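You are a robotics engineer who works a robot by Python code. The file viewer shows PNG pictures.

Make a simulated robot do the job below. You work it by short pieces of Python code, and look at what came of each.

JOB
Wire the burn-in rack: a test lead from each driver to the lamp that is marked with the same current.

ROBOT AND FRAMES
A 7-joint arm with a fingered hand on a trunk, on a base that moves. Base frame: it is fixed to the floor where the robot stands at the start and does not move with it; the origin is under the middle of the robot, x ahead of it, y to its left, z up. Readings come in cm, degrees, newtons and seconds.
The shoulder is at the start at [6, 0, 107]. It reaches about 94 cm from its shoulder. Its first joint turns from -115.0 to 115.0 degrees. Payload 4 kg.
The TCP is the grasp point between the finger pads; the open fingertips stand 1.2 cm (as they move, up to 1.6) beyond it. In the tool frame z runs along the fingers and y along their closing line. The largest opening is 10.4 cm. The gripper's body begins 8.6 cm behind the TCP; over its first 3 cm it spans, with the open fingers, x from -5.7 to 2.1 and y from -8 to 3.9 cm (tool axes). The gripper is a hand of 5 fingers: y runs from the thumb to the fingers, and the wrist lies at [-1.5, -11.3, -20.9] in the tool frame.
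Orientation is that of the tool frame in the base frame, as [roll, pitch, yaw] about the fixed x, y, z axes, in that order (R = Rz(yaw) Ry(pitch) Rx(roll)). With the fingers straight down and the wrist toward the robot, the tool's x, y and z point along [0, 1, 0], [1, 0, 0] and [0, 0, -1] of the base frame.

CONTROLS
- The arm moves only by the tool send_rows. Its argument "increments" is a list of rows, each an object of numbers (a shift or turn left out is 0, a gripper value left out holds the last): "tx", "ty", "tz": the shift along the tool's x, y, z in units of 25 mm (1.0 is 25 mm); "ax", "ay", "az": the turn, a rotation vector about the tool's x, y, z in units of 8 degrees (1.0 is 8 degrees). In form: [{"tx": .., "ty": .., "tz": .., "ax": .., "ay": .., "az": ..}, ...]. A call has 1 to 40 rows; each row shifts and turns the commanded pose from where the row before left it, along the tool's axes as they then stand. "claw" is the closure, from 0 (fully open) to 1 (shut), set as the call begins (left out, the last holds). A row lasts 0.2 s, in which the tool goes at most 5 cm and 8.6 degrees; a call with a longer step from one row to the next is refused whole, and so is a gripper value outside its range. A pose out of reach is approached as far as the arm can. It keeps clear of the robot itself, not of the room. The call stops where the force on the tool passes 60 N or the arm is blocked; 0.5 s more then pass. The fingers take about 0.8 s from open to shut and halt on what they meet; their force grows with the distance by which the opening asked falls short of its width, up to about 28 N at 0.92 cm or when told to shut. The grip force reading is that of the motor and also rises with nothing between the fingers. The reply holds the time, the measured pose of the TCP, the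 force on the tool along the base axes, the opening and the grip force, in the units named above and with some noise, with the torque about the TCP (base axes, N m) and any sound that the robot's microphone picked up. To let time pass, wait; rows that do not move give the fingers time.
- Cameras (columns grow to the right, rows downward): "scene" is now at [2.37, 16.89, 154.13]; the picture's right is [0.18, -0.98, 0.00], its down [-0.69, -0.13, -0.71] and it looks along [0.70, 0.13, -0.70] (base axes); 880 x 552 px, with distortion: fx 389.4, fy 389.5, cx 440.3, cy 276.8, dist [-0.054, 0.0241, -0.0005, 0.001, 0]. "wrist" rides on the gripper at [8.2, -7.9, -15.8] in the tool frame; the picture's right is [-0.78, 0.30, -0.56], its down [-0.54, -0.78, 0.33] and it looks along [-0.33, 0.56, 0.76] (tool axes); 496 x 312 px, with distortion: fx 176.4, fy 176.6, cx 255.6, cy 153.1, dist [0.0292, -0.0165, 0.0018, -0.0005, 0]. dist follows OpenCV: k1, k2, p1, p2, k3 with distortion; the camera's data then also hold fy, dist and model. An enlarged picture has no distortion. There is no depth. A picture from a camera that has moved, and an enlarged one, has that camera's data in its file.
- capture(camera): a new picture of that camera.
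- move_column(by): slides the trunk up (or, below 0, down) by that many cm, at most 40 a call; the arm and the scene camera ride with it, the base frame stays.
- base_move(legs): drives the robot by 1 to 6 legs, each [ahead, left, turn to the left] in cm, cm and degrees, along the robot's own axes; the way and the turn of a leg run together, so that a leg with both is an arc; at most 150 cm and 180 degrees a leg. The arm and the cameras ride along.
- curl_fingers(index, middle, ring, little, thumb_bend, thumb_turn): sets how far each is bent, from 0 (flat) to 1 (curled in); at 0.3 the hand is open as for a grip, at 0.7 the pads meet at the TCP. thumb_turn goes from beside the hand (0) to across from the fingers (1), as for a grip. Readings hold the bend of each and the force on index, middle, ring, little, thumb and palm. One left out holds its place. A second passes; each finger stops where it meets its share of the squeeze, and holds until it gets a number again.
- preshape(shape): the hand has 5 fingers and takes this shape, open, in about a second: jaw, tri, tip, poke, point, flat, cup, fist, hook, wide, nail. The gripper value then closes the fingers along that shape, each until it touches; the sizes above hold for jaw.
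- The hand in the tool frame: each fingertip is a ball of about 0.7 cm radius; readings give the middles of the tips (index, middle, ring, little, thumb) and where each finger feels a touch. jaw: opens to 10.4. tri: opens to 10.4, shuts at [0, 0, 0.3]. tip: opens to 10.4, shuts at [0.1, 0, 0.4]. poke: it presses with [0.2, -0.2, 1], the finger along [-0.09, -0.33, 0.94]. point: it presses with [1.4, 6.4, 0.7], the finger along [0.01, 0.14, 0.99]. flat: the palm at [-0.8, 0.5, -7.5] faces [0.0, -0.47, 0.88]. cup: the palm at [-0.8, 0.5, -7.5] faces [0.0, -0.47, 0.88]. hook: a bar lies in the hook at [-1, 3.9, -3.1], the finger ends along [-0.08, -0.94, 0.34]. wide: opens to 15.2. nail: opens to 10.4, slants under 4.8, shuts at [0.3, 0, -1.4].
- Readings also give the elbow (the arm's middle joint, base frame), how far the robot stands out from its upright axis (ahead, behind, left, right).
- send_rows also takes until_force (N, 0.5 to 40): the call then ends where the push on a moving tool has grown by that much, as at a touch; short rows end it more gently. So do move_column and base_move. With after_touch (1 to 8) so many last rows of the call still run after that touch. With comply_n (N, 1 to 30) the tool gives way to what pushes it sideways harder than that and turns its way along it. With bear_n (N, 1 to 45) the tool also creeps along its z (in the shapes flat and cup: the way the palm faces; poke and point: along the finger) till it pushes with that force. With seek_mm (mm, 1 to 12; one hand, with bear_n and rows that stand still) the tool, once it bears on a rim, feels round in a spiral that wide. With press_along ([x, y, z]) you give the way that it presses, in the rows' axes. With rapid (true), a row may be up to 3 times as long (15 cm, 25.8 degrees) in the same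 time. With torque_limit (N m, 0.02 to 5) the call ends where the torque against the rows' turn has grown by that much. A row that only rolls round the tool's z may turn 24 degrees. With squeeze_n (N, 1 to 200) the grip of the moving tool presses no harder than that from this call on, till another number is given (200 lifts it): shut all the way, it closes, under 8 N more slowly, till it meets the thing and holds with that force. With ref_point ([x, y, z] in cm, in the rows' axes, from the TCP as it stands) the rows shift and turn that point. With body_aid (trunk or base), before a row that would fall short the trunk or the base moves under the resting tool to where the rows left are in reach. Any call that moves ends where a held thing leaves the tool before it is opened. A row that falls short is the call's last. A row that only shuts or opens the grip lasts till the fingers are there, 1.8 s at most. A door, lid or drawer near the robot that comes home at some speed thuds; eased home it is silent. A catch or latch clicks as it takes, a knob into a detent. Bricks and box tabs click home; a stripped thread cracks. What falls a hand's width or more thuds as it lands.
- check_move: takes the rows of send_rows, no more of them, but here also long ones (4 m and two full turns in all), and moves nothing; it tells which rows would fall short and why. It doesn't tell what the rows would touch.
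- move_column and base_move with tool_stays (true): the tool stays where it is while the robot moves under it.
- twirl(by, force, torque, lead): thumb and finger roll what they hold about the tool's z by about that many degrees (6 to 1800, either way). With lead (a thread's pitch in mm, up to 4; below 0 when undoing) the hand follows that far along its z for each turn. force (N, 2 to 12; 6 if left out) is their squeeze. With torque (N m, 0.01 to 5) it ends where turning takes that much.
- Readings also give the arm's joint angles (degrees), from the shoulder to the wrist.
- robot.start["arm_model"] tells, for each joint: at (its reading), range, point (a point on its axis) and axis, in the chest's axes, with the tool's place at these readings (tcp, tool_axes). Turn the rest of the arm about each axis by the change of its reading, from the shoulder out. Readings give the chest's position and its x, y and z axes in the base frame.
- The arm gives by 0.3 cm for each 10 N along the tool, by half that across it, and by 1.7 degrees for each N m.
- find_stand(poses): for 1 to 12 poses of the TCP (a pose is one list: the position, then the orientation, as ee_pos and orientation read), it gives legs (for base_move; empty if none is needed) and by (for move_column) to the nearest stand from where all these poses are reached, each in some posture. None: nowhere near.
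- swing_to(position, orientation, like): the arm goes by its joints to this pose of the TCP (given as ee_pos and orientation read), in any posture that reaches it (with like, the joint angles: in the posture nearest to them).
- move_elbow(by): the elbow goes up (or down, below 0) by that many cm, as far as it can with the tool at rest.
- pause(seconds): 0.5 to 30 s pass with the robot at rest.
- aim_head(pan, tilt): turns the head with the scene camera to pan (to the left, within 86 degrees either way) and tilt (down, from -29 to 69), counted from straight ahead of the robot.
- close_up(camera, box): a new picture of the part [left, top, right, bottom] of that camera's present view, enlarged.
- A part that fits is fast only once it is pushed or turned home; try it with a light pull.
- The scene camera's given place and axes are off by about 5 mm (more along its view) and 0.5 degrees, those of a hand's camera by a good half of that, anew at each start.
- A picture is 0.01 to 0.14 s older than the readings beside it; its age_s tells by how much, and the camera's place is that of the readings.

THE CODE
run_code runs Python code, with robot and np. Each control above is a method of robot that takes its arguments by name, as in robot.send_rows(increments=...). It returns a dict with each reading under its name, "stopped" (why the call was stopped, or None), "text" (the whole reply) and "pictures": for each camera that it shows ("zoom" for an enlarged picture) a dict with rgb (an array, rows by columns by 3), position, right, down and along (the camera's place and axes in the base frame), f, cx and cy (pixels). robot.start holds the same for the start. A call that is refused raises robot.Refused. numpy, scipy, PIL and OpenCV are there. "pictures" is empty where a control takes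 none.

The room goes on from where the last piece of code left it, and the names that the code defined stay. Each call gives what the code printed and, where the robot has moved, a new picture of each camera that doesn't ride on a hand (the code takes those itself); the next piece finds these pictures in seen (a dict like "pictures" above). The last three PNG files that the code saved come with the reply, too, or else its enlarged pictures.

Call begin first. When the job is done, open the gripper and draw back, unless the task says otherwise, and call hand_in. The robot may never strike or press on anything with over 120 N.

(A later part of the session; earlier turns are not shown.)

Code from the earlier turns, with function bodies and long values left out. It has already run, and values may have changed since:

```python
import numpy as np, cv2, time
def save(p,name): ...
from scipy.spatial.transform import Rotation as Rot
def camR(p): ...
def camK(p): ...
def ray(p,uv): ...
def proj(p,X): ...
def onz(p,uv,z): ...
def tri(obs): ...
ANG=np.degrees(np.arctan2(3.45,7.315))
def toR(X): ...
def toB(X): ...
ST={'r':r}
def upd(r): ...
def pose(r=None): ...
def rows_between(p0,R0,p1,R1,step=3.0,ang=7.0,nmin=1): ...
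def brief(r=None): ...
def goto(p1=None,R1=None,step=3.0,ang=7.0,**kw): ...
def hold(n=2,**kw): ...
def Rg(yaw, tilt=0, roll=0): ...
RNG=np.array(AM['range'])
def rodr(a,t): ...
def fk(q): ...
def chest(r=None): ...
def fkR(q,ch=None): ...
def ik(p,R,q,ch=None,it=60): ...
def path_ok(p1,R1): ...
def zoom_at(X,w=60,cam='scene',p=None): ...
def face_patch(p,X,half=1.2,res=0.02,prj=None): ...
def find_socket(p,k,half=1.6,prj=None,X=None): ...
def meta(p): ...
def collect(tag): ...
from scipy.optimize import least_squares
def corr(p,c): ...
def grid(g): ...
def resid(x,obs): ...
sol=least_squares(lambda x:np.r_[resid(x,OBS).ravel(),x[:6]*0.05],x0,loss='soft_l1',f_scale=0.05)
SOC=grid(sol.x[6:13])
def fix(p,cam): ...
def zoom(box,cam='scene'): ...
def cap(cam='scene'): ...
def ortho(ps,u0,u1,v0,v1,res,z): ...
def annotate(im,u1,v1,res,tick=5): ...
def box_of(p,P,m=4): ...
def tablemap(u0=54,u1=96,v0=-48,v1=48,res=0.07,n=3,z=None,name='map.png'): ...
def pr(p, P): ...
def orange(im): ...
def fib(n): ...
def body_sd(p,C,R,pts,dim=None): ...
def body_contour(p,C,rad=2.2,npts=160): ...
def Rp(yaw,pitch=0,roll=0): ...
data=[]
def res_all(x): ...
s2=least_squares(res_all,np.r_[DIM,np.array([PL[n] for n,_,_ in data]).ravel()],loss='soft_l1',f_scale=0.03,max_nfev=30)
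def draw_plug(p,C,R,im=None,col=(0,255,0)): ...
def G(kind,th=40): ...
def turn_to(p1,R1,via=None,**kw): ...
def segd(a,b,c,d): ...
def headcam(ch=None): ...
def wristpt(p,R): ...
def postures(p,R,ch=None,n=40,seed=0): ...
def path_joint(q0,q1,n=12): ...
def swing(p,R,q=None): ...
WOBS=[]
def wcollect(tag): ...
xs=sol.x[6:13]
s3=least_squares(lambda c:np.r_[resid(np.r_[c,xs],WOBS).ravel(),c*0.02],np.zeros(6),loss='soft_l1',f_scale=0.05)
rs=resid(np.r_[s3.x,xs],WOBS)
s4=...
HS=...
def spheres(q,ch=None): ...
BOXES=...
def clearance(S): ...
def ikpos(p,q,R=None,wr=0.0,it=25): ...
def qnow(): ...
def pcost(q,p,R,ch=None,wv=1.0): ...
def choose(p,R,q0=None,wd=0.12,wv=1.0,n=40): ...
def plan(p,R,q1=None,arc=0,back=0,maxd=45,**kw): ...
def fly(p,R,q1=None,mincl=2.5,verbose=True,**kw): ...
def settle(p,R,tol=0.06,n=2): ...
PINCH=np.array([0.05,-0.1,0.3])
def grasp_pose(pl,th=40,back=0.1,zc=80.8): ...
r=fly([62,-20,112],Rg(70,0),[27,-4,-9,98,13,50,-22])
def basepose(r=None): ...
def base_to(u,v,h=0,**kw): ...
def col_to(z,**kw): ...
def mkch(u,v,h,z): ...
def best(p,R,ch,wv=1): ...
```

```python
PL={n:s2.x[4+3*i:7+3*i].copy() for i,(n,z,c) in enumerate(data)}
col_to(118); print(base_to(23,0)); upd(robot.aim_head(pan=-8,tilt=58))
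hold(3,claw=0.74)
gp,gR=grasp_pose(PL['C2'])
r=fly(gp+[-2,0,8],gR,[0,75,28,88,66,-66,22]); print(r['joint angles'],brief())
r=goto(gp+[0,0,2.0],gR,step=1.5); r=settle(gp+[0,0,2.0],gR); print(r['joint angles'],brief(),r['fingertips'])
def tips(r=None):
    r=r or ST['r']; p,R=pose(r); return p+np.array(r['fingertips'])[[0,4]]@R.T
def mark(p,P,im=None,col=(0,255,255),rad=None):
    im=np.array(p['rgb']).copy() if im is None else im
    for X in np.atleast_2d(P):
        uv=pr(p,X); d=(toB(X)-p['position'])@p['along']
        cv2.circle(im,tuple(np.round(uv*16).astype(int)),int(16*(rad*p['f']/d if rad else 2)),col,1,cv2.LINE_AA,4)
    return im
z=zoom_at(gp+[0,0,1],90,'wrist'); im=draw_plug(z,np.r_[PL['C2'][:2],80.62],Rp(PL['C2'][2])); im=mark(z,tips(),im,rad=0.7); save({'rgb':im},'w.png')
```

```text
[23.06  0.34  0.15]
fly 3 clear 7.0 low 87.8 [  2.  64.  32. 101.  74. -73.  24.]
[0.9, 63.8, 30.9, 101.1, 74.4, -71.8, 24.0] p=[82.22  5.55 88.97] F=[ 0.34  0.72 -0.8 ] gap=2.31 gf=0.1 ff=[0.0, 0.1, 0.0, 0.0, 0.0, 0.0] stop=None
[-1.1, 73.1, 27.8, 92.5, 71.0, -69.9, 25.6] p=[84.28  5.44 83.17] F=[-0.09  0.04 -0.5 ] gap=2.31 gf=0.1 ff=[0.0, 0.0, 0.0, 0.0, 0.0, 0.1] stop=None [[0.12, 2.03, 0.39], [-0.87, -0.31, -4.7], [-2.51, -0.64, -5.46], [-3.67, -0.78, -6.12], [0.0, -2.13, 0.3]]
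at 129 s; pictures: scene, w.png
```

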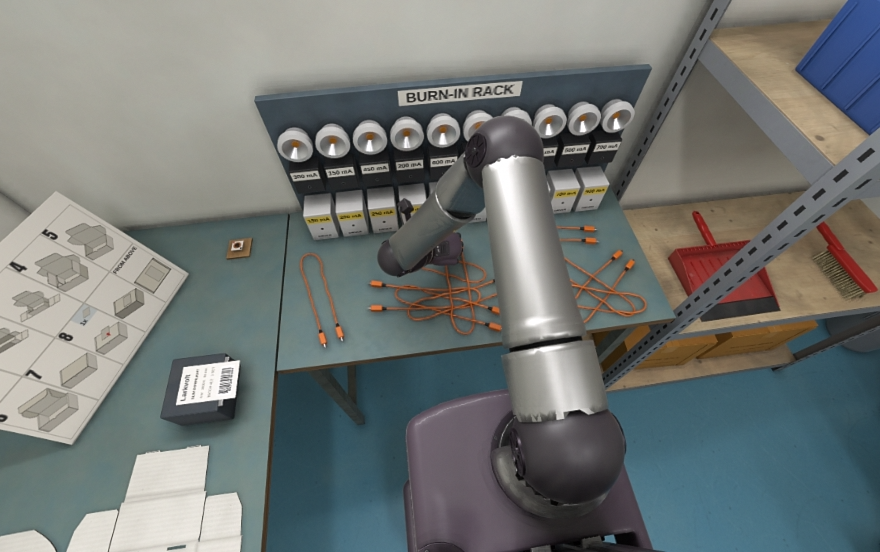

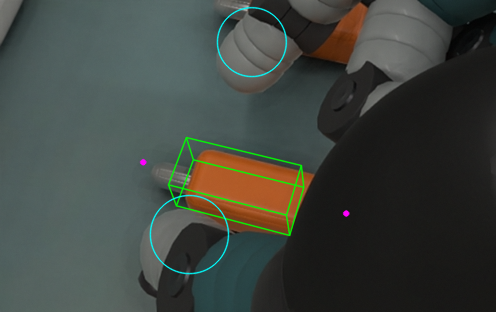

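```python
gp2=gp+[-0.2,0,0]
r=goto(gp2+[0,0,0.5],gR,step=0.8); print(brief())
r=goto(gp2+[0,0,-0.6],gR,step=0.12,until_force=2.5); print(brief(),tips())
r=hold(3); print(brief(),r['mean force'])
z=zoom_at(gp+[0,0,0],90,'wrist'); im=mark(z,tips(),rad=0.7); save({'rgb':im},'w.png')
```

```text
p=[83.9   5.61 81.34] F=[ 0.18 -0.09  0.1 ] gap=2.31 gf=0.1 ff=[0.0, 0.1, 0.1, 0.1, 0.0, 0.0] stop=None
STOPPED stopped in row 4: the force on the tool changed by as much as was asked; the commanded pose now lies on the row's line, as far along as the tool got
p=[83.87  5.48 81.18] F=[0.47 0.77 0.6 ] gap=2.69 gf=0.0 ff=[0.0, 0.1, 0.1, 0.0, 0.2, 0.0] stop=stopped in row 4: the force on the tool changed by as much as was asked; the commanded pose now lies on the row's line, as far along as the tool got [[84.18  3.44 80.98]
 [84.09  7.6  80.93]]
p=[83.86  5.48 81.21] F=[ 0.27 -0.13  1.2 ] gap=2.62 gf=0.1 ff=[0.0, 0.0, 0.1, 0.0, 0.6, 0.1] stop=None [-0.15, -0.28, 0.56]
at 132 s; pictures: scene, w.png
```

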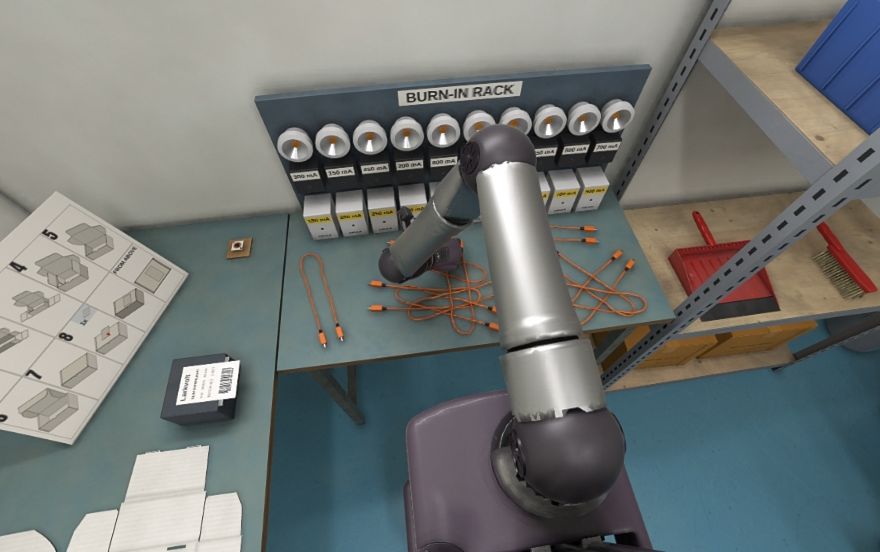

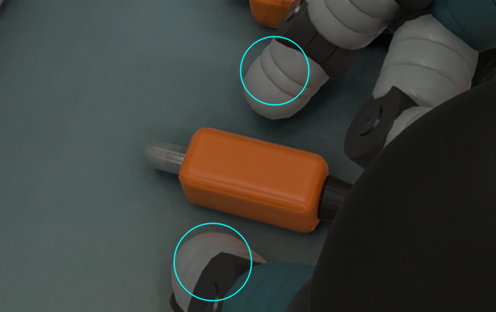

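```python
r=hold(6,claw=1.0,squeeze_n=8); print(brief(),r['fingertips'][0],r['fingertips'][4])
r=hold(4,claw=1.0,squeeze_n=20); print(brief(),r['fingertips'][0],r['fingertips'][4]); print(r['text'])
z1=zoom_at(pose()[0],90,'wrist'); im1=mark(z1,tips(),rad=0.7)
r=goto(pose()[0]+[-1,0,4],step=0.8); print(brief())
z2=zoom_at(pose()[0],90,'wrist'); im2=mark(z2,tips(),rad=0.7)
save({'rgb':np.hstack([im1,im2])},'w.png')
```

```text
p=[83.92  5.46 81.17] F=[-0.38  1.06  0.9 ] gap=0.75 gf=3.4 ff=[3.8, 0.0, 0.0, 0.0, 4.8, 0.0] stop=None [0.06, 0.99, 0.45] [0.03, -1.37, 0.26]
p=[83.91  5.46 81.16] F=[-0.77  0.25  0.1 ] gap=0.58 gf=8.6 ff=[8.8, 0.0, 0.1, 0.0, 9.4, 0.0] stop=None [0.09, 0.84, 0.44] [0.11, -1.3, 0.32]
t: 134.9
ee_pos: [73.57, 40.73, 81.16]
orientation: [179.3, -39.9, 24.9]
ft_force: [-0.8, -0.1, 0.1]
mean force: [-0.11, 0.31, 0.6]
wrist_torque: [0.0, -0.01, -0.02]
finger_gap: 0.58
grasp_force: 8.6
shape: tip
bend: [0.67, 1.0, 1.0, 1.0, 0.66, 1.0]
finger forces: [8.8, 0.0, 0.1, 0.0, 9.4, 0.0]
fingertips: [[0.09, 0.84, 0.44], [-0.83, -0.3, -5.86], [-2.46, -0.5, -6.48], [-3.68, -0.57, -6.97], [0.11, -1.3, 0.32]]
touch: [[0.07, 0.51, 0.26], -, -, -, [0.03, -0.85, 0.36]]
joint angles: [-2.0, 75.6, 26.7, 91.3, 69.7, -69.9, 26.6]
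elbow: [56.34, 27.79, 126.81]
joints allow a turn about the tool's z of: [250.0, -290.0]
trunk travel left (down, up): [-76.1, 22.9]
robot x, y, heading: [20.73, 10.16, 25.4]
stands out: [62.4, 27.6, 27.6, 27.6]
chest position: [20.91, 10.04, 118.14]
chest axes: [[0.9052, 0.4251, -0.0019], [-0.4251, 0.9052, -0.001], [0.0013, 0.0017, 1.0]]
head pan, tilt: [-7.9, 58.0]
p=[82.92  5.51 85.33] F=[-0.13 -0.05 -0.4 ] gap=0.62 gf=8.8 ff=[8.8, 0.0, 0.0, 0.0, 8.8, 0.0] stop=None
at 137 s; pictures: scene, w.png
```

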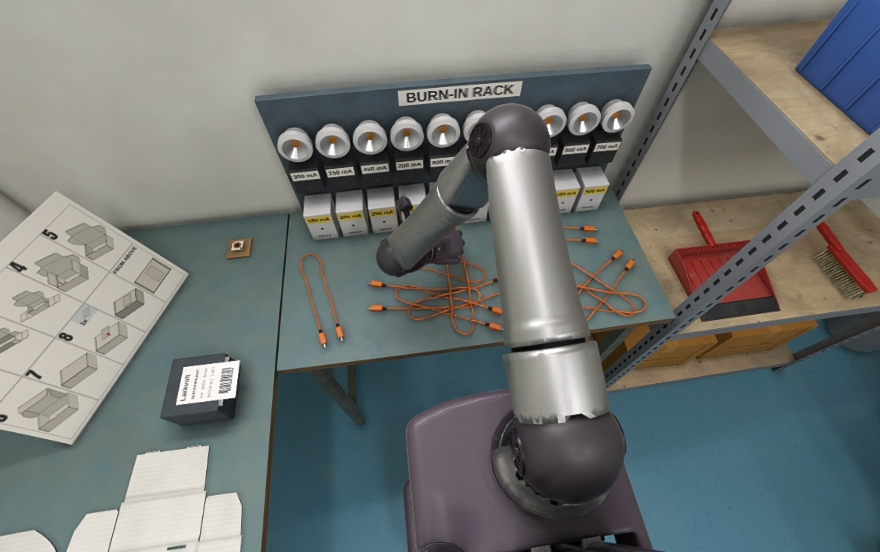

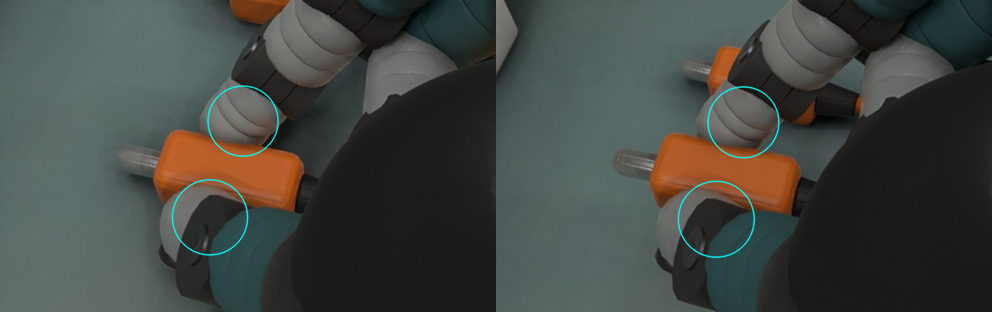

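```python
r=hold(3,claw=1.0,squeeze_n=200); print(brief())
RI=Rg(0,40,45)
tgt=np.array([85.5,12.07,86.5])
print(best(tgt,RI,chest()))
r=fly(tgt,RI); print(r['joint angles'],brief())
zs=zoom_at(pose()[0],70); zw=zoom_at(pose()[0]+[1.5,0,0],100,'wrist')
save({'rgb':mark(zs,tips(),rad=0.7)},'a.png'); save(zw,'w.png')
```

```text
p=[82.93  5.5  85.3 ] F=[-0.13 -0.27  0.2 ] gap=0.62 gf=12.5 ff=[12.1, 0.0, 0.0, 0.0, 12.1, 0.0] stop=None
(array([ 22.,  69.,  45., 101.,  61., -38.,  36.]), 59, -2)
fly 1 clear 3.0 low 83.0 [ 19.  67.  41. 101.  62. -35.  38.]
[18.8, 67.0, 40.5, 100.8, 61.5, -34.8, 39.1] p=[85.52 12.1  86.48] F=[-0.32  0.26  0.  ] gap=0.45 gf=12.6 ff=[19.6, 0.1, 0.0, 0.0, 19.4, 0.0] stop=None
at 140 s; pictures: scene, a.png, w.png
```

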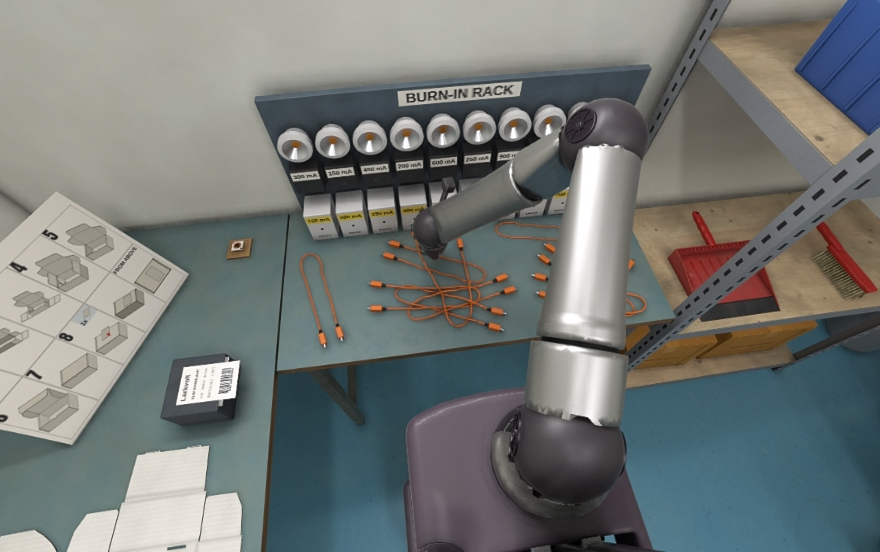

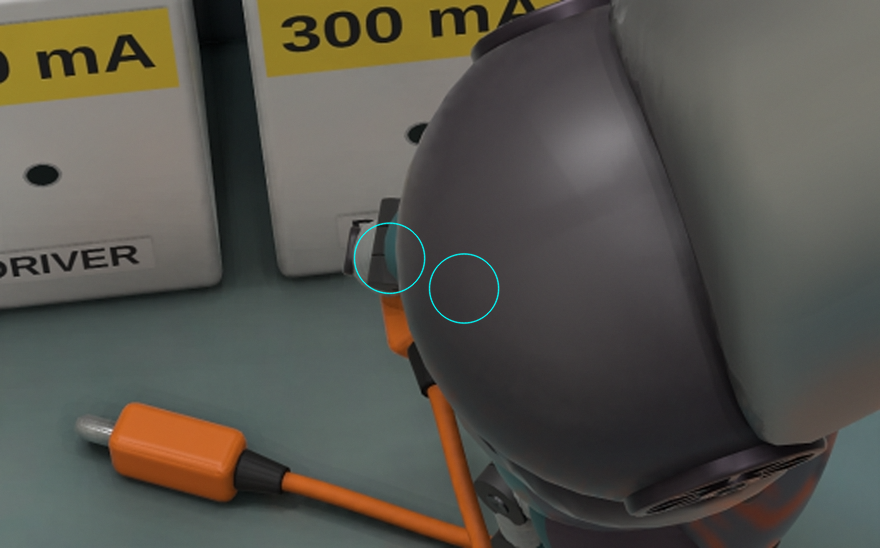

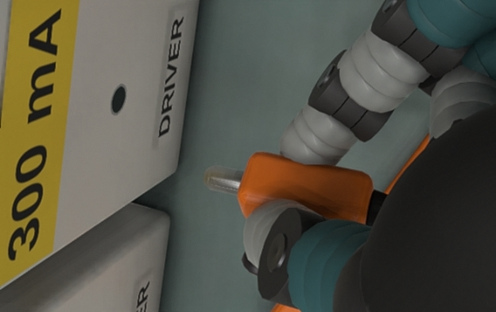

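```python
RI=Rg(0,40,68); tgt=np.array([86.5,12.07,86.0])
for o in sorted(postures(tgt,RI),key=lambda o:-o[3][1])[::2]:
    if o[1]>15: print(np.round(o[0]),round(o[1]),round(o[2],1),np.round(o[3]),round(pcost(o[0],tgt,RI)))
print(clearance(spheres(ik(tgt,RI,qnow())[0])))
save({'rgb':np.zeros((8,8,3))},'n.png')
```

```text
[-55. 104. -75.  98. 146.  75.  66.] 18 0.9 [ 49.  28. 109.] 160
[-11.  62. -10.  98. 123.  29.  14.] 41 2.2 [ 59.   6. 135.] 38
[  6.  62.  11.  98. 133.  17. -11.] 31 4.7 [ 60.  -3. 135.] 77
[ 13.  64.  21.  98. -32. -12. 147.] 25 4.7 [ 60.  -7. 134.] 120
[ 14.  64.  22.  98. -29. -12. 144.] 28 4.7 [ 60.  -8. 133.] 109
[ 20.  67.  29.  98.  -3. -10. 112.] 54 4.7 [ 59. -11. 132.] 101
[ 21.  67.  31.  98.   2. -10. 106.] 54 4.7 [ 59. -12. 132.] 101
[ 23.  69.  33.  98.  13. -10.  93.] 54 4.7 [ 59. -13. 131.] 99
[ 25.  70.  35.  98.  20. -11.  84.] 54 4.7 [ 59. -14. 130.] 97
[ 29.  72.  41.  98.  36. -13.  63.] 54 4.7 [ 58. -16. 129.] 88
[  30.   73.   42.   98. -141.   14. -121.] 23 4.7 [ 58. -17. 128.] 120
[ 33.  77.  47.  98.  48. -17.  46.] 54 4.7 [ 58. -19. 126.] 72
[ 35.  79.  50.  98.  51. -19.  39.] 54 4.7 [ 57. -20. 125.] 62
[ 38.  82.  54.  98.  54. -22.  33.] 54 4.7 [ 57. -21. 123.] 50
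[  42.   88.   61.   98. -123.   29. -157.] 15 4.7 [ 55. -23. 119.] 100
[ 3.41  3.24  5.23  2.91  2.85  6.02  5.24  9.81 13.29 16.59  8.92 13.87 19.93 22.15 24.6  27.69 23.11 37.62 33.21 27.43]
at 140 s; pictures: n.png
```

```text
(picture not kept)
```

```python
r=fly(tgt,RI,[38,82,54,98,54,-22,33],mincl=2); print(r['joint angles'],brief()); r=hold(2)
zs=zoom_at(pose()[0]+[1.5,0,0],70); zw=zoom_at(pose()[0]+[1.5,0,0],100,'wrist')
save({'rgb':mark(zs,tips(),rad=0.7)},'a.png'); save(zw,'w.png')
for z in (zs,zw):
    f=find_socket(z,3,1.0); print(f,pr(z,SOC[3]))
```

```text
fly 1 clear 2.6 low 82.6 [ 38.  82.  54.  98.  54. -22.  33.]
[37.0, 81.2, 52.7, 98.3, 53.1, -21.2, 34.9] p=[86.39 12.   85.96] F=[-0.21 -0.68  0.7 ] gap=0.66 gf=12.5 ff=[12.9, 0.0, 0.1, 0.0, 12.7, 0.0] stop=None
(array([422.21, 201.84]), 0.9696757197380066) [420.92 200.07]
(array([144.04,  91.46]), 0.9719429016113281) [148.    86.78]
at 146 s; pictures: scene, a.png, w.png
```

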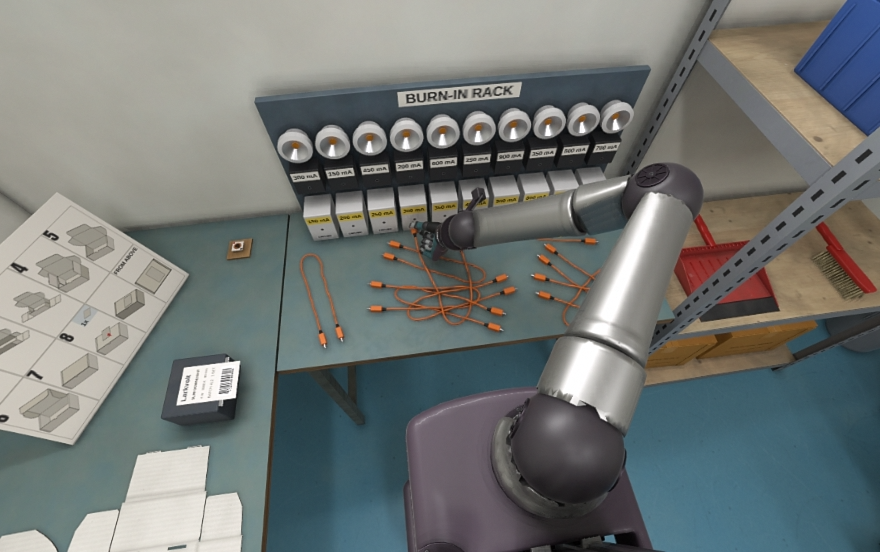

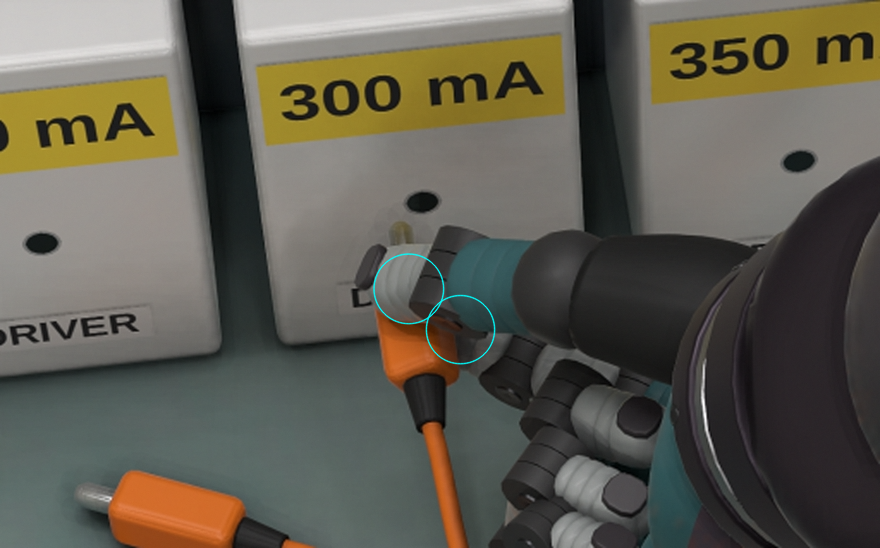

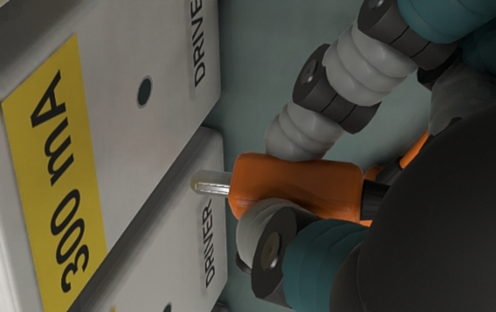

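```python
p0,R0=pose()
T,e=tri([(zs,(401.5,223)),(zw,(192,182))]); T=toR(T); print('tip',T,e,R0.T@(T-p0))
def plane_n(p,a,b):
    v=ray(p,[a,b]); n=np.cross(v[0],v[1]); return toR(n/np.linalg.norm(n))
ax=np.cross(plane_n(zs,(401.5,223),(432,422)),plane_n(zw,(192,182),(378,203))); ax/=np.linalg.norm(ax); ax*=np.sign(ax[0]); print(ax,RI@np.array([.766,0,.643]),G('n')@(R0.T@ax))
print('tip in nominal plug axes from TCP',G('n')@(R0.T@(T-p0)),'tips',np.array(ST['r']['fingertips'])[[0,4]]@G('n').T)
S_,e=tri([(zs,(422.2,201.8)),(zw,(144,91.5))]); print(toR(S_),e,SOC[3])
print(ST['r']['touch'])
save({'rgb':np.zeros((8,8,3))},'n.png')
```

```text
tip [88.94 12.6  86.49] [0.08, 0.08] [ 1.71 -0.72  1.92]
[0.99 0.02 0.17] [ 1.  0. -0.] [0.99 0.16 0.04]
tip in nominal plug axes from TCP [ 2.55  0.72 -0.37] tips [[ 0.65 -0.91 -0.01]
 [ 0.27  1.26 -0.19]]
[91.07 12.07 84.59] [0.08, 0.08] [91.12 12.07 84.46]
[[0.34, 0.55, 0.39], None, None, None, [0.2, -0.82, 0.29]]
at 146 s; pictures: n.png
```

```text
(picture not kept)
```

```python
def rot_to(a,b):
    v=np.cross(a,b); s=np.linalg.norm(v); return Rot.from_rotvec(v/s*np.arctan2(s,a@b)).as_matrix() if s>1e-9 else np.eye(3)
tip_t=R0.T@(T-p0); ax_t=R0.T@ax
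R1=rot_to(ax,np.array([1,0,0.]))@R0; p1=SOC[3]+[-0.6,0,0.05]-R1@tip_t
r=goto(p1,R1,step=0.5,ang=2.5); r=settle(p1,R1); print(r['joint angles'],brief(),r['fingertips'][0],r['fingertips'][4])
zs=zoom_at(SOC[3],60); zw=zoom_at(pose()[0]+[1.5,0,0],100,'wrist')
p0,R0=pose(); tt=p0+R0@tip_t
save({'rgb':mark(zs,[tt,SOC[3]])},'a.png'); save({'rgb':mark(zw,[tt,SOC[3]])},'w.png')
```

```text
[28.5, 74.5, 43.6, 90.5, 101.0, -15.5, 2.2] p=[87.8  11.52 84.44] F=[-0.14  0.4   0.6 ] gap=0.66 gf=13.2 ff=[12.9, 0.0, 0.1, 0.1, 12.6, 0.1] stop=None [0.49, 0.91, 0.42] [0.51, -1.31, 0.34]
at 149 s; pictures: scene, a.png, w.png
```

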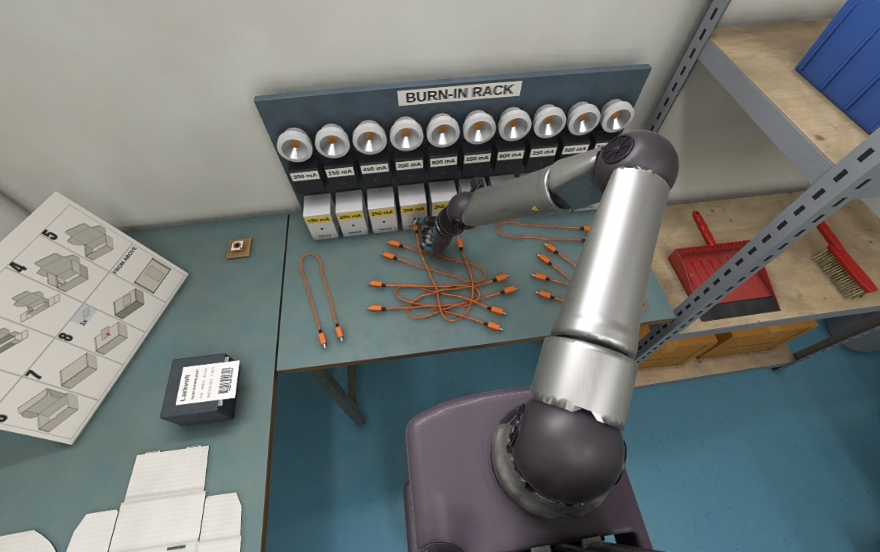

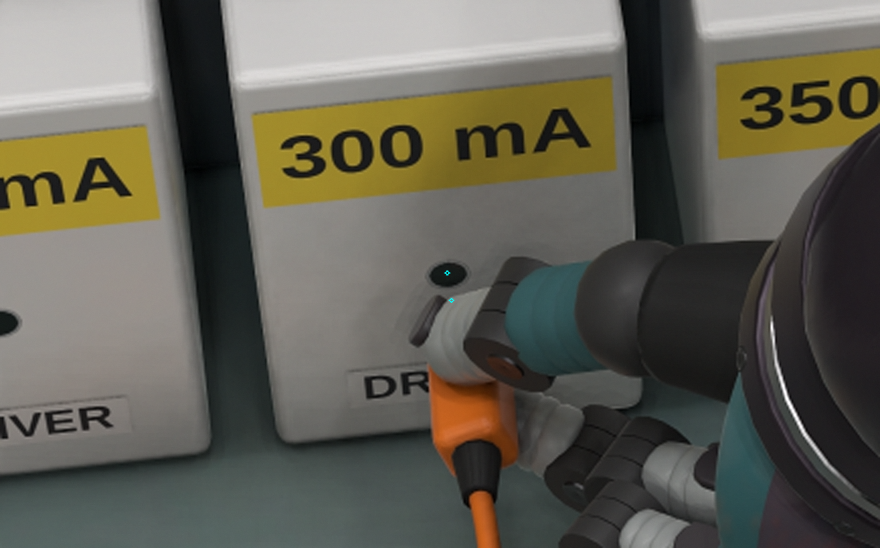

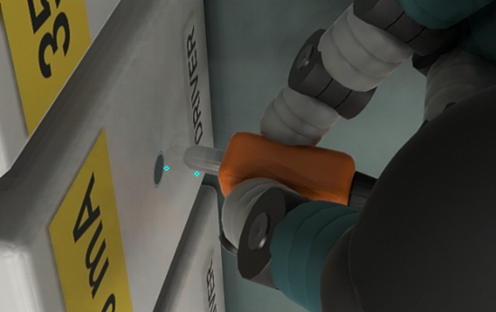

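```python
r=goto(pose()[0]+[-1,0,0],step=0.5)
def fl(r=None):
    r=r or ST['r']; t=np.array(r['fingertips'])[[0,4]]@G('n').T
    return f"t={r['t']} idx={t[0]} th={t[1]} ff={r['finger forces'][0]},{r['finger forces'][4]} gap={r['finger_gap']} bend={r['bend']}"
for i in range(6): print(fl(hold(3)))
print('20')
for i in range(6): print(fl(hold(3,squeeze_n=20)))
save(zoom_at(pose()[0]+[1.5,0,0],100,'wrist'),'w.png')
```

```text
t=154.1 idx=[ 0.65 -0.91 -0.01] th=[0.58 1.37 0.01] ff=13.0,12.9 gap=0.69 bend=[0.68, 1.0, 1.0, 1.0, 0.66, 0.99]
t=154.8 idx=[ 0.65 -0.91 -0.01] th=[0.58 1.37 0.01] ff=12.9,12.9 gap=0.69 bend=[0.68, 1.0, 1.0, 1.0, 0.66, 0.99]
t=155.5 idx=[ 0.65 -0.91 -0.01] th=[0.58 1.37 0.01] ff=13.0,12.8 gap=0.69 bend=[0.68, 1.0, 1.0, 1.0, 0.66, 0.99]
t=156.2 idx=[ 0.65 -0.91 -0.01] th=[0.58 1.37 0.01] ff=12.9,12.8 gap=0.69 bend=[0.68, 1.0, 1.0, 1.0, 0.66, 0.99]
t=156.9 idx=[ 0.65 -0.91 -0.01] th=[0.58 1.37 0.01] ff=12.9,12.7 gap=0.69 bend=[0.68, 1.0, 1.0, 1.0, 0.66, 0.99]
t=157.7 idx=[ 0.55 -0.89 -0.07] th=[0.58 1.37 0.01] ff=12.9,12.6 gap=0.67 bend=[0.68, 1.0, 1.0, 1.0, 0.66, 1.0]
20
t=158.6 idx=[ 0.42 -0.91 -0.21] th=[0.52 1.37 0.07] ff=9.9,9.7 gap=0.64 bend=[0.68, 1.0, 1.0, 1.0, 0.66, 1.0]
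t=159.4 idx=[ 0.42 -0.91 -0.21] th=[ 0.44  1.27 -0.04] ff=8.7,8.8 gap=0.62 bend=[0.67, 1.0, 1.0, 1.0, 0.66, 1.0]
t=160.2 idx=[ 0.42 -0.91 -0.21] th=[ 0.32  1.3  -0.1 ] ff=9.1,9.0 gap=0.61 bend=[0.67, 1.0, 1.0, 1.0, 0.66, 1.0]
t=161.0 idx=[ 0.44 -0.86 -0.41] th=[ 0.33  1.36 -0.14] ff=9.1,8.9 gap=0.61 bend=[0.66, 1.0, 1.0, 1.0, 0.66, 1.0]
t=161.8 idx=[ 0.44 -0.86 -0.41] th=[ 0.33  1.36 -0.14] ff=9.1,8.9 gap=0.61 bend=[0.66, 1.0, 1.0, 1.0, 0.66, 1.0]
t=162.5 idx=[ 0.37 -0.84 -0.15] th=[ 0.22  1.43 -0.27] ff=9.3,9.1 gap=0.75 bend=[0.68, 1.0, 1.0, 1.0, 0.65, 1.0]
at 163 s; pictures: scene, w.png
```

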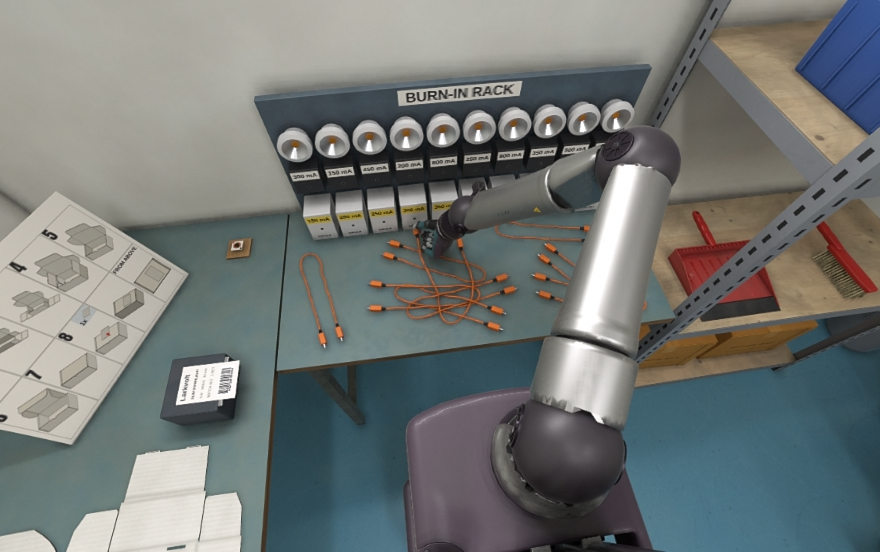

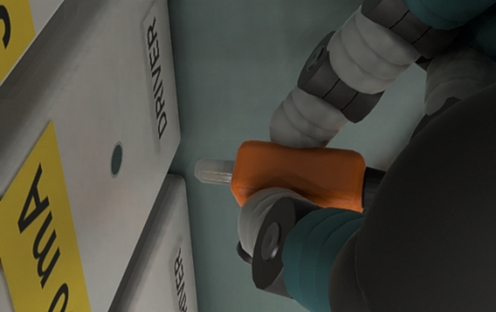

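```python
WB=[198,152,288,209]
ims=[]
for i in range(6):
    print(fl(hold(6))); z=zoom(WB,'wrist'); ims.append(cv2.resize(z['rgb'],None,fx=.7,fy=.7,interpolation=cv2.INTER_AREA))
save({'rgb':np.vstack([np.hstack(ims[:3]),np.hstack(ims[3:])])},'w.png')
```

```text
t=163.8 idx=[ 0.37 -0.84 -0.15] th=[ 0.22  1.43 -0.27] ff=9.2,9.2 gap=0.73 bend=[0.68, 1.0, 1.0, 1.0, 0.65, 1.0]
t=165.1 idx=[ 0.34 -0.76 -0.25] th=[ 0.23  1.45 -0.18] ff=9.2,9.1 gap=0.7 bend=[0.68, 1.0, 1.0, 1.0, 0.65, 1.0]
t=166.4 idx=[ 0.34 -0.76 -0.25] th=[ 0.23  1.45 -0.18] ff=9.3,9.1 gap=0.7 bend=[0.68, 1.0, 1.0, 1.0, 0.65, 1.0]
t=167.7 idx=[ 0.36 -0.88 -0.24] th=[ 0.23  1.45 -0.18] ff=9.7,9.6 gap=0.56 bend=[0.68, 1.0, 1.0, 1.0, 0.66, 1.0]
t=169.0 idx=[ 0.36 -0.88 -0.24] th=[ 0.23  1.45 -0.18] ff=9.7,9.5 gap=0.56 bend=[0.68, 1.0, 1.0, 1.0, 0.66, 1.0]
t=170.3 idx=[ 0.36 -0.88 -0.24] th=[ 0.23  1.45 -0.18] ff=9.7,9.6 gap=0.56 bend=[0.68, 1.0, 1.0, 1.0, 0.66, 1.0]
at 170 s; pictures: scene, w.png
```

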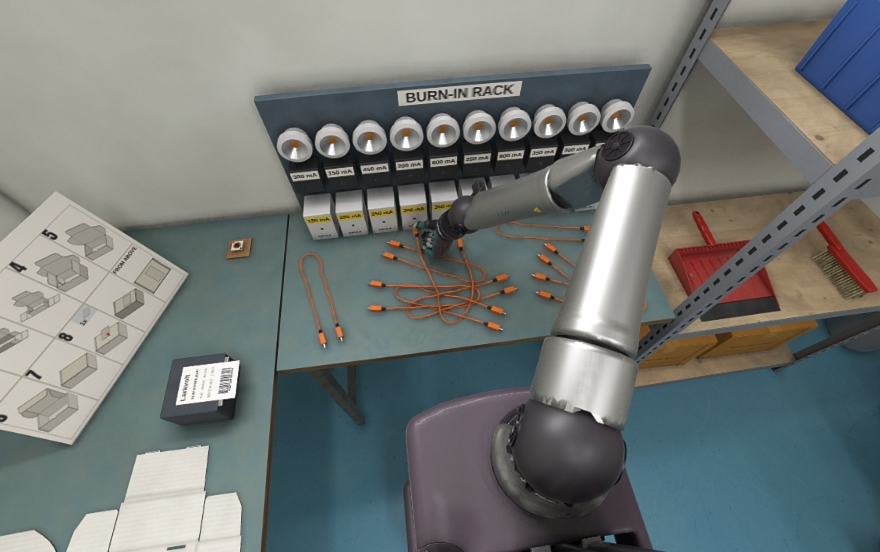

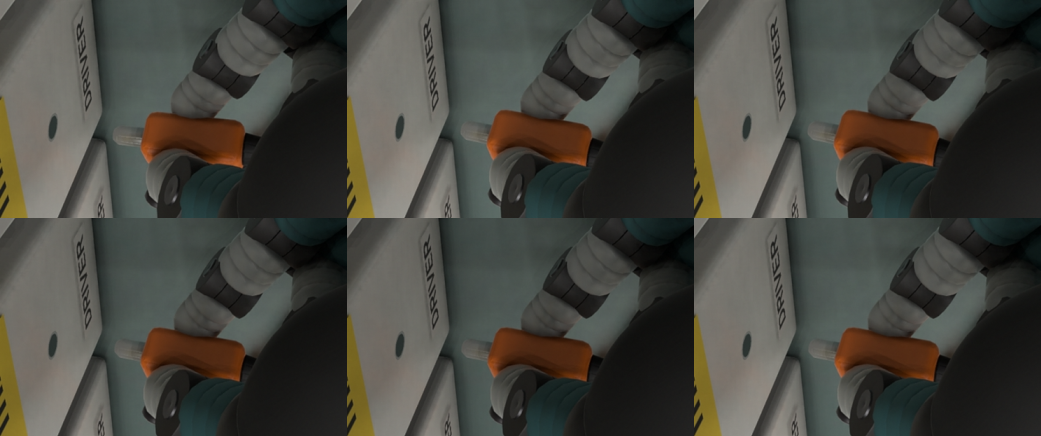

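```python
zs=zoom_at(pose()[0]+[1.0,0,0],50); zw=zoom(WB,'wrist')
p0,R0=pose(); tt=p0+R0@tip_t
save({'rgb':mark(zs,[tt,SOC[3]])},'a.png'); save({'rgb':cv2.resize(mark(zw,[tt,SOC[3]]),None,fx=2,fy=2,interpolation=cv2.INTER_CUBIC)},'w.png')
```

```text
at 170 s; pictures: a.png, w.png
```

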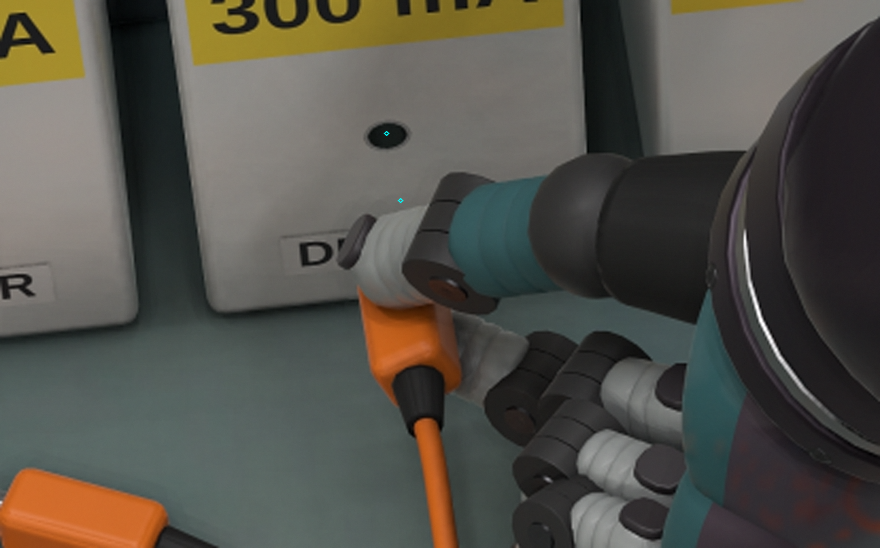

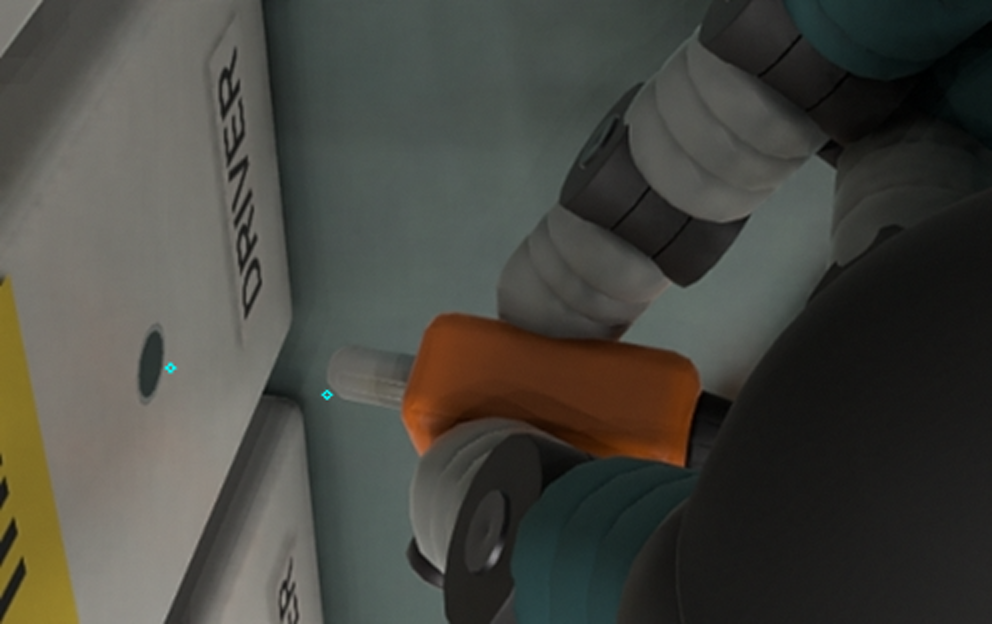

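```python
# fit the body to both pictures, with the pin tip in the wrist picture and the boot end in the head picture
def fit_held(views,C0,R0p,pts=[],prior=None):
    cs=[(z,body_contour(z,C0)) for z in views]; cs=[c for c in cs if c[1] is not None]
    def un(x): return C0+x[:3],R0p@Rot.from_rotvec(x[3:]).as_matrix()
    def f(x,sc):
        C,R=un(x); out=[]
        for z,c in cs:
            d=body_sd(z,C,R,c)/0.03
            out.append(np.where(d>0,d,-np.sqrt(sc*sc*np.log1p((d/sc)**2)*0.5))*0.35)
        for z,s,uv in pts:
            X=C+R[:,0]*s; d=(toB(X)-z['position'])@z['along']; out.append((pr(z,X)-uv)*d/z['f']/0.03)
        out.append(x/np.array([.6,.6,.6,.5,.3,.3]))
        if prior: out.append(prior(C,R))
        return np.concatenate(out)
    bestv=None
    for rl in (0,-0.35,0.35):
        x=np.r_[0,0,0,rl,0,0]
        for sc in (3,1): s=least_squares(f,x,args=(sc,),max_nfev=25,diff_step=None); x=s.x
        if bestv is None or s.cost<bestv.cost: bestv=s
    return un(bestv.x)+(bestv.cost,)
DIM=np.array([2.68,1.26,1.26,0.25]); PIN=0.88
Rpl=R0@G('n').T; C0=p0+R0@PINCH+Rpl@[0,0,-0.2]
C,Rq,cost=fit_held([zs,zw],C0,Rpl,[(zw,DIM[0]/2+PIN,(164,184.5)),(zs,-DIM[0]/2-1.0,(428,420))])
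print(C,Rq[:,0],cost,'in hand',Rpl.T@(C-p0),Rot.from_matrix(Rpl.T@Rq).as_euler('xyz',degrees=True))
save({'rgb':np.hstack([draw_plug(zs,C,Rq)[150:462,200:650],draw_plug(zw,C,Rq)])},'a.png')
```

```text
[87.3  12.06 84.33] [ 1.    0.01 -0.05] 30.120911458861983 in hand [ 0.47  0.1  -0.65] [-19.96  -1.05   6.93]
at 170 s; pictures: a.png
```

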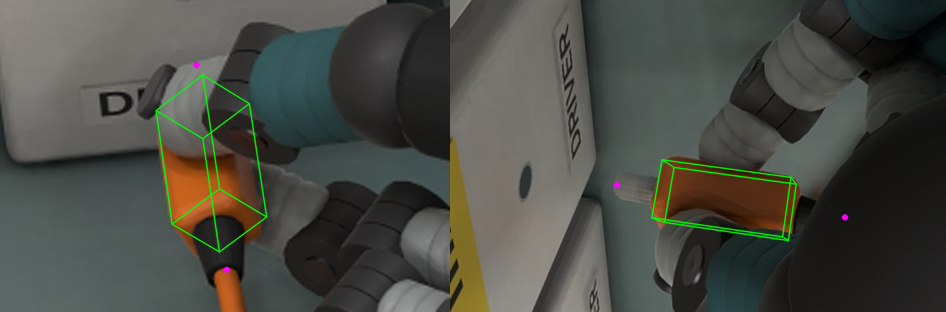

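```python
tip_t=R0.T@(C+Rq[:,0]*(DIM[0]/2+PIN)-p0); ax_t=R0.T@Rq[:,0]
R1=rot_to(Rq[:,0],np.array([1,0,0.]))@R0; p1=SOC[3]+[-0.5,0,0.0]-R1@tip_t
r=goto(p1,R1,step=0.5,ang=2.5); r=settle(p1,R1)
def tipnow():
    p,R=pose(); return p+R@tip_t
print(tipnow(),brief()); ims=[zoom(WB,'wrist')['rgb']]
r=goto(p1+[1.5,0,0],R1,step=0.1,until_force=4); r=hold(3); print(tipnow(),brief(),toR(r['mean force']),fl())
ims.append(zoom(WB,'wrist')['rgb']); save({'rgb':np.hstack(ims)},'w.png')
```

```text
[90.6  12.16 84.49] p=[87.9  11.55 84.69] F=[ 0.1  -0.49 -0.5 ] gap=0.55 gf=9.4 ff=[9.5, 0.0, 0.0, 0.0, 9.4, 0.0] stop=None
STOPPED stopped in row 15: the force on the tool changed by as much as was asked; the commanded pose now lies on the row's line, as far along as the tool got
[91.8  11.9  84.48] p=[89.11 11.25 84.69] F=[-1.69 -0.53  0.6 ] gap=0.6 gf=9.4 ff=[9.7, 0.1, 0.0, 0.1, 9.4, 0.0] stop=None [-0.79 -0.59 -0.48] t=177.4 idx=[ 0.36 -0.88 -0.24] th=[ 0.21  1.28 -0.2 ] ff=9.7,9.4 gap=0.6 bend=[0.67, 1.0, 1.0, 1.0, 0.66, 1.0]
at 177 s; pictures: scene, w.png
```

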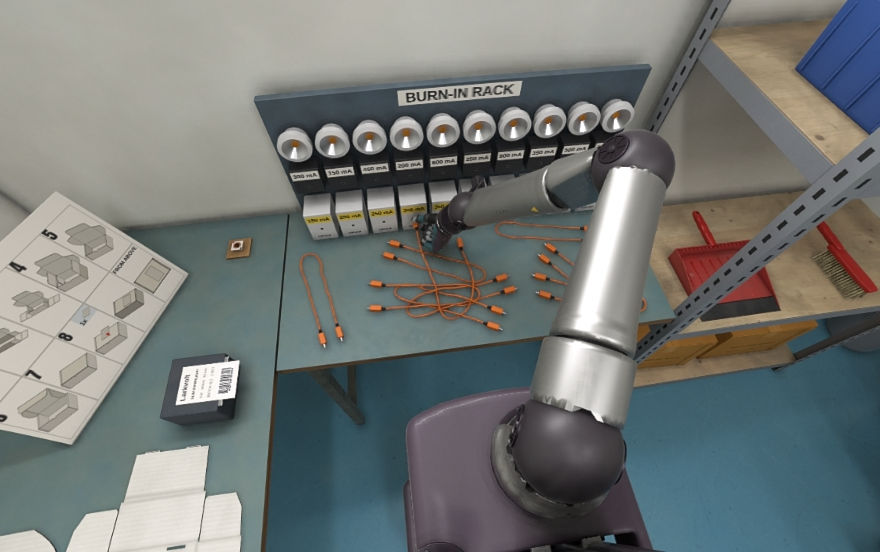

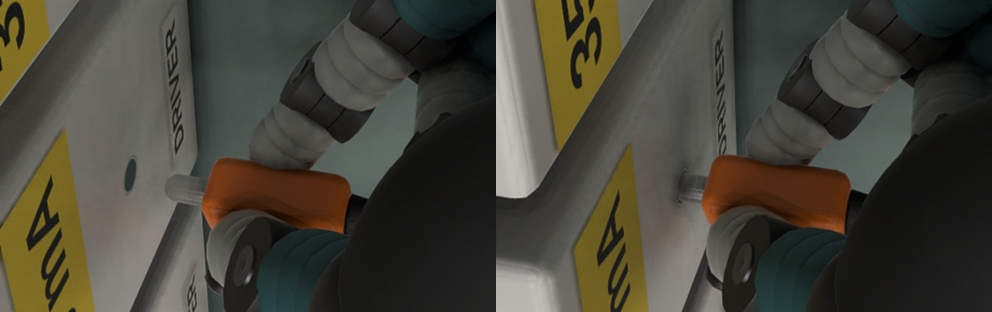

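```python
def press(n,rows=8,**kw):
    p,R=pose(); return upd(robot.send_rows(increments=[{'tx':0}]*rows,bear_n=n,press_along=(R.T@np.array([1,0,0.])).tolist(),**kw))
ims=[]
for F in (6,10):
    r=press(F); print(F,tipnow(),brief(),toR(r['mean force']) if 'mean force' in r else '',fl()); ims.append(zoom(WB,'wrist')['rgb'])
print(r['text'][:300])
save({'rgb':np.hstack(ims)},'w.png')
```

```text
6 [91.9  11.97 84.44] p=[89.22 11.33 84.65] F=[-5.22 -0.75 -0.1 ] gap=0.48 gf=19.7 ff=[20.0, 0.0, 0.1, 0.1, 19.3, 0.1] stop=None [-4.18 -0.86 -0.05] t=179.2 idx=[ 0.44 -0.96 -0.36] th=[ 0.17  1.19 -0.21] ff=20.0,19.3 gap=0.48 bend=[0.67, 1.0, 1.0, 1.0, 0.66, 1.0]
10 [92.06 11.96 84.39] p=[89.38 11.3  84.6 ] F=[-10.29  -1.89   2.1 ] gap=0.48 gf=20.1 ff=[20.3, 0.0, 0.0, 0.0, 21.8, 0.0] stop=None [-8.53 -1.59  1.  ] t=181.0 idx=[ 0.44 -0.96 -0.36] th=[ 0.14  1.29 -0.17] ff=20.3,21.8 gap=0.48 bend=[0.66, 1.0, 1.0, 1.0, 0.66, 1.0]
t: 181.0
ee_pos: [76.02, 48.35, 84.6]
orientation: [-111.4, -8.3, -12.8]
ft_force: [-8.5, -6.1, 2.1]
mean force: [-7.04, -5.08, 1.0]
wrist_torque: [0.02, 0.0, 0.01]
finger_gap: 0.48
grasp_force: 20.1
shape: tip
bend: [0.66, 1.0, 1.0, 1.0, 0.66, 1.0]
finger forces: [20.3, 0.0, 0.0, 0.0, 21.8, 0.0]
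fi
at 181 s; pictures: scene, w.png
```

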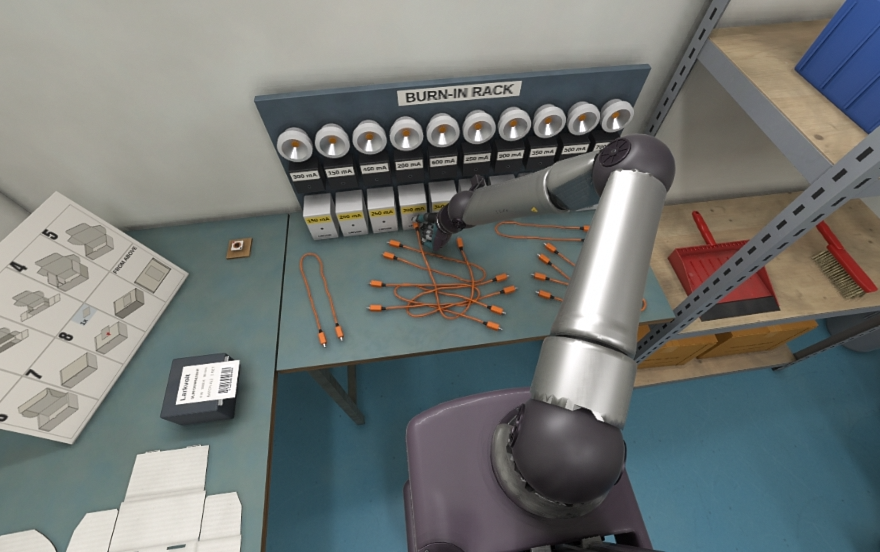

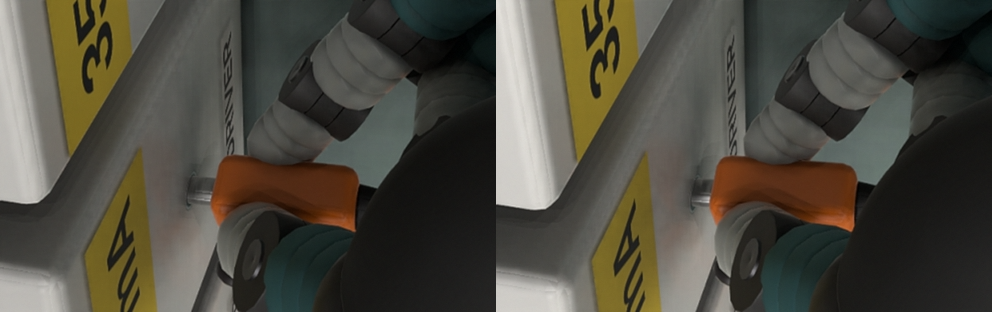

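```python
ims=[]
for F in (12,16):
    r=press(F,12); print(F,tipnow(),brief(),toR(r['mean force']) if 'mean force' in r else '',fl(),[k for k in r.keys() if k not in robot.start]); ims.append(zoom(WB,'wrist')['rgb'])
save({'rgb':np.hstack(ims)},'w.png')
```

```text
12 [92.44 12.05 84.49] p=[89.76 11.4  84.7 ] F=[-10.44  -1.04   0.3 ] gap=0.4 gf=20.1 ff=[19.5, 0.0, 0.0, 0.0, 20.5, 0.0] stop=None [-9.99 -1.03  1.32] t=183.6 idx=[ 0.38 -0.95 -0.23] th=[ 0.22  1.26 -0.21] ff=19.5,20.5 gap=0.4 bend=[0.67, 1.0, 1.0, 1.0, 0.66, 1.0] ['mean force', 'touch', "joints allow a turn about the tool's z of", 'heard']
16 [92.45 11.96 84.52] p=[89.77 11.31 84.73] F=[-15.52  -0.31   2.3 ] gap=0.4 gf=20.1 ff=[19.8, 0.1, 0.0, 0.0, 21.6, 0.0] stop=None [-14.97  -0.81   2.06] t=186.2 idx=[ 0.38 -0.95 -0.23] th=[ 0.13  1.25 -0.2 ] ff=19.8,21.6 gap=0.4 bend=[0.67, 1.0, 1.0, 1.0, 0.66, 1.0] ['mean force', 'touch', "joints allow a turn about the tool's z of"]
at 186 s; pictures: scene, w.png
```

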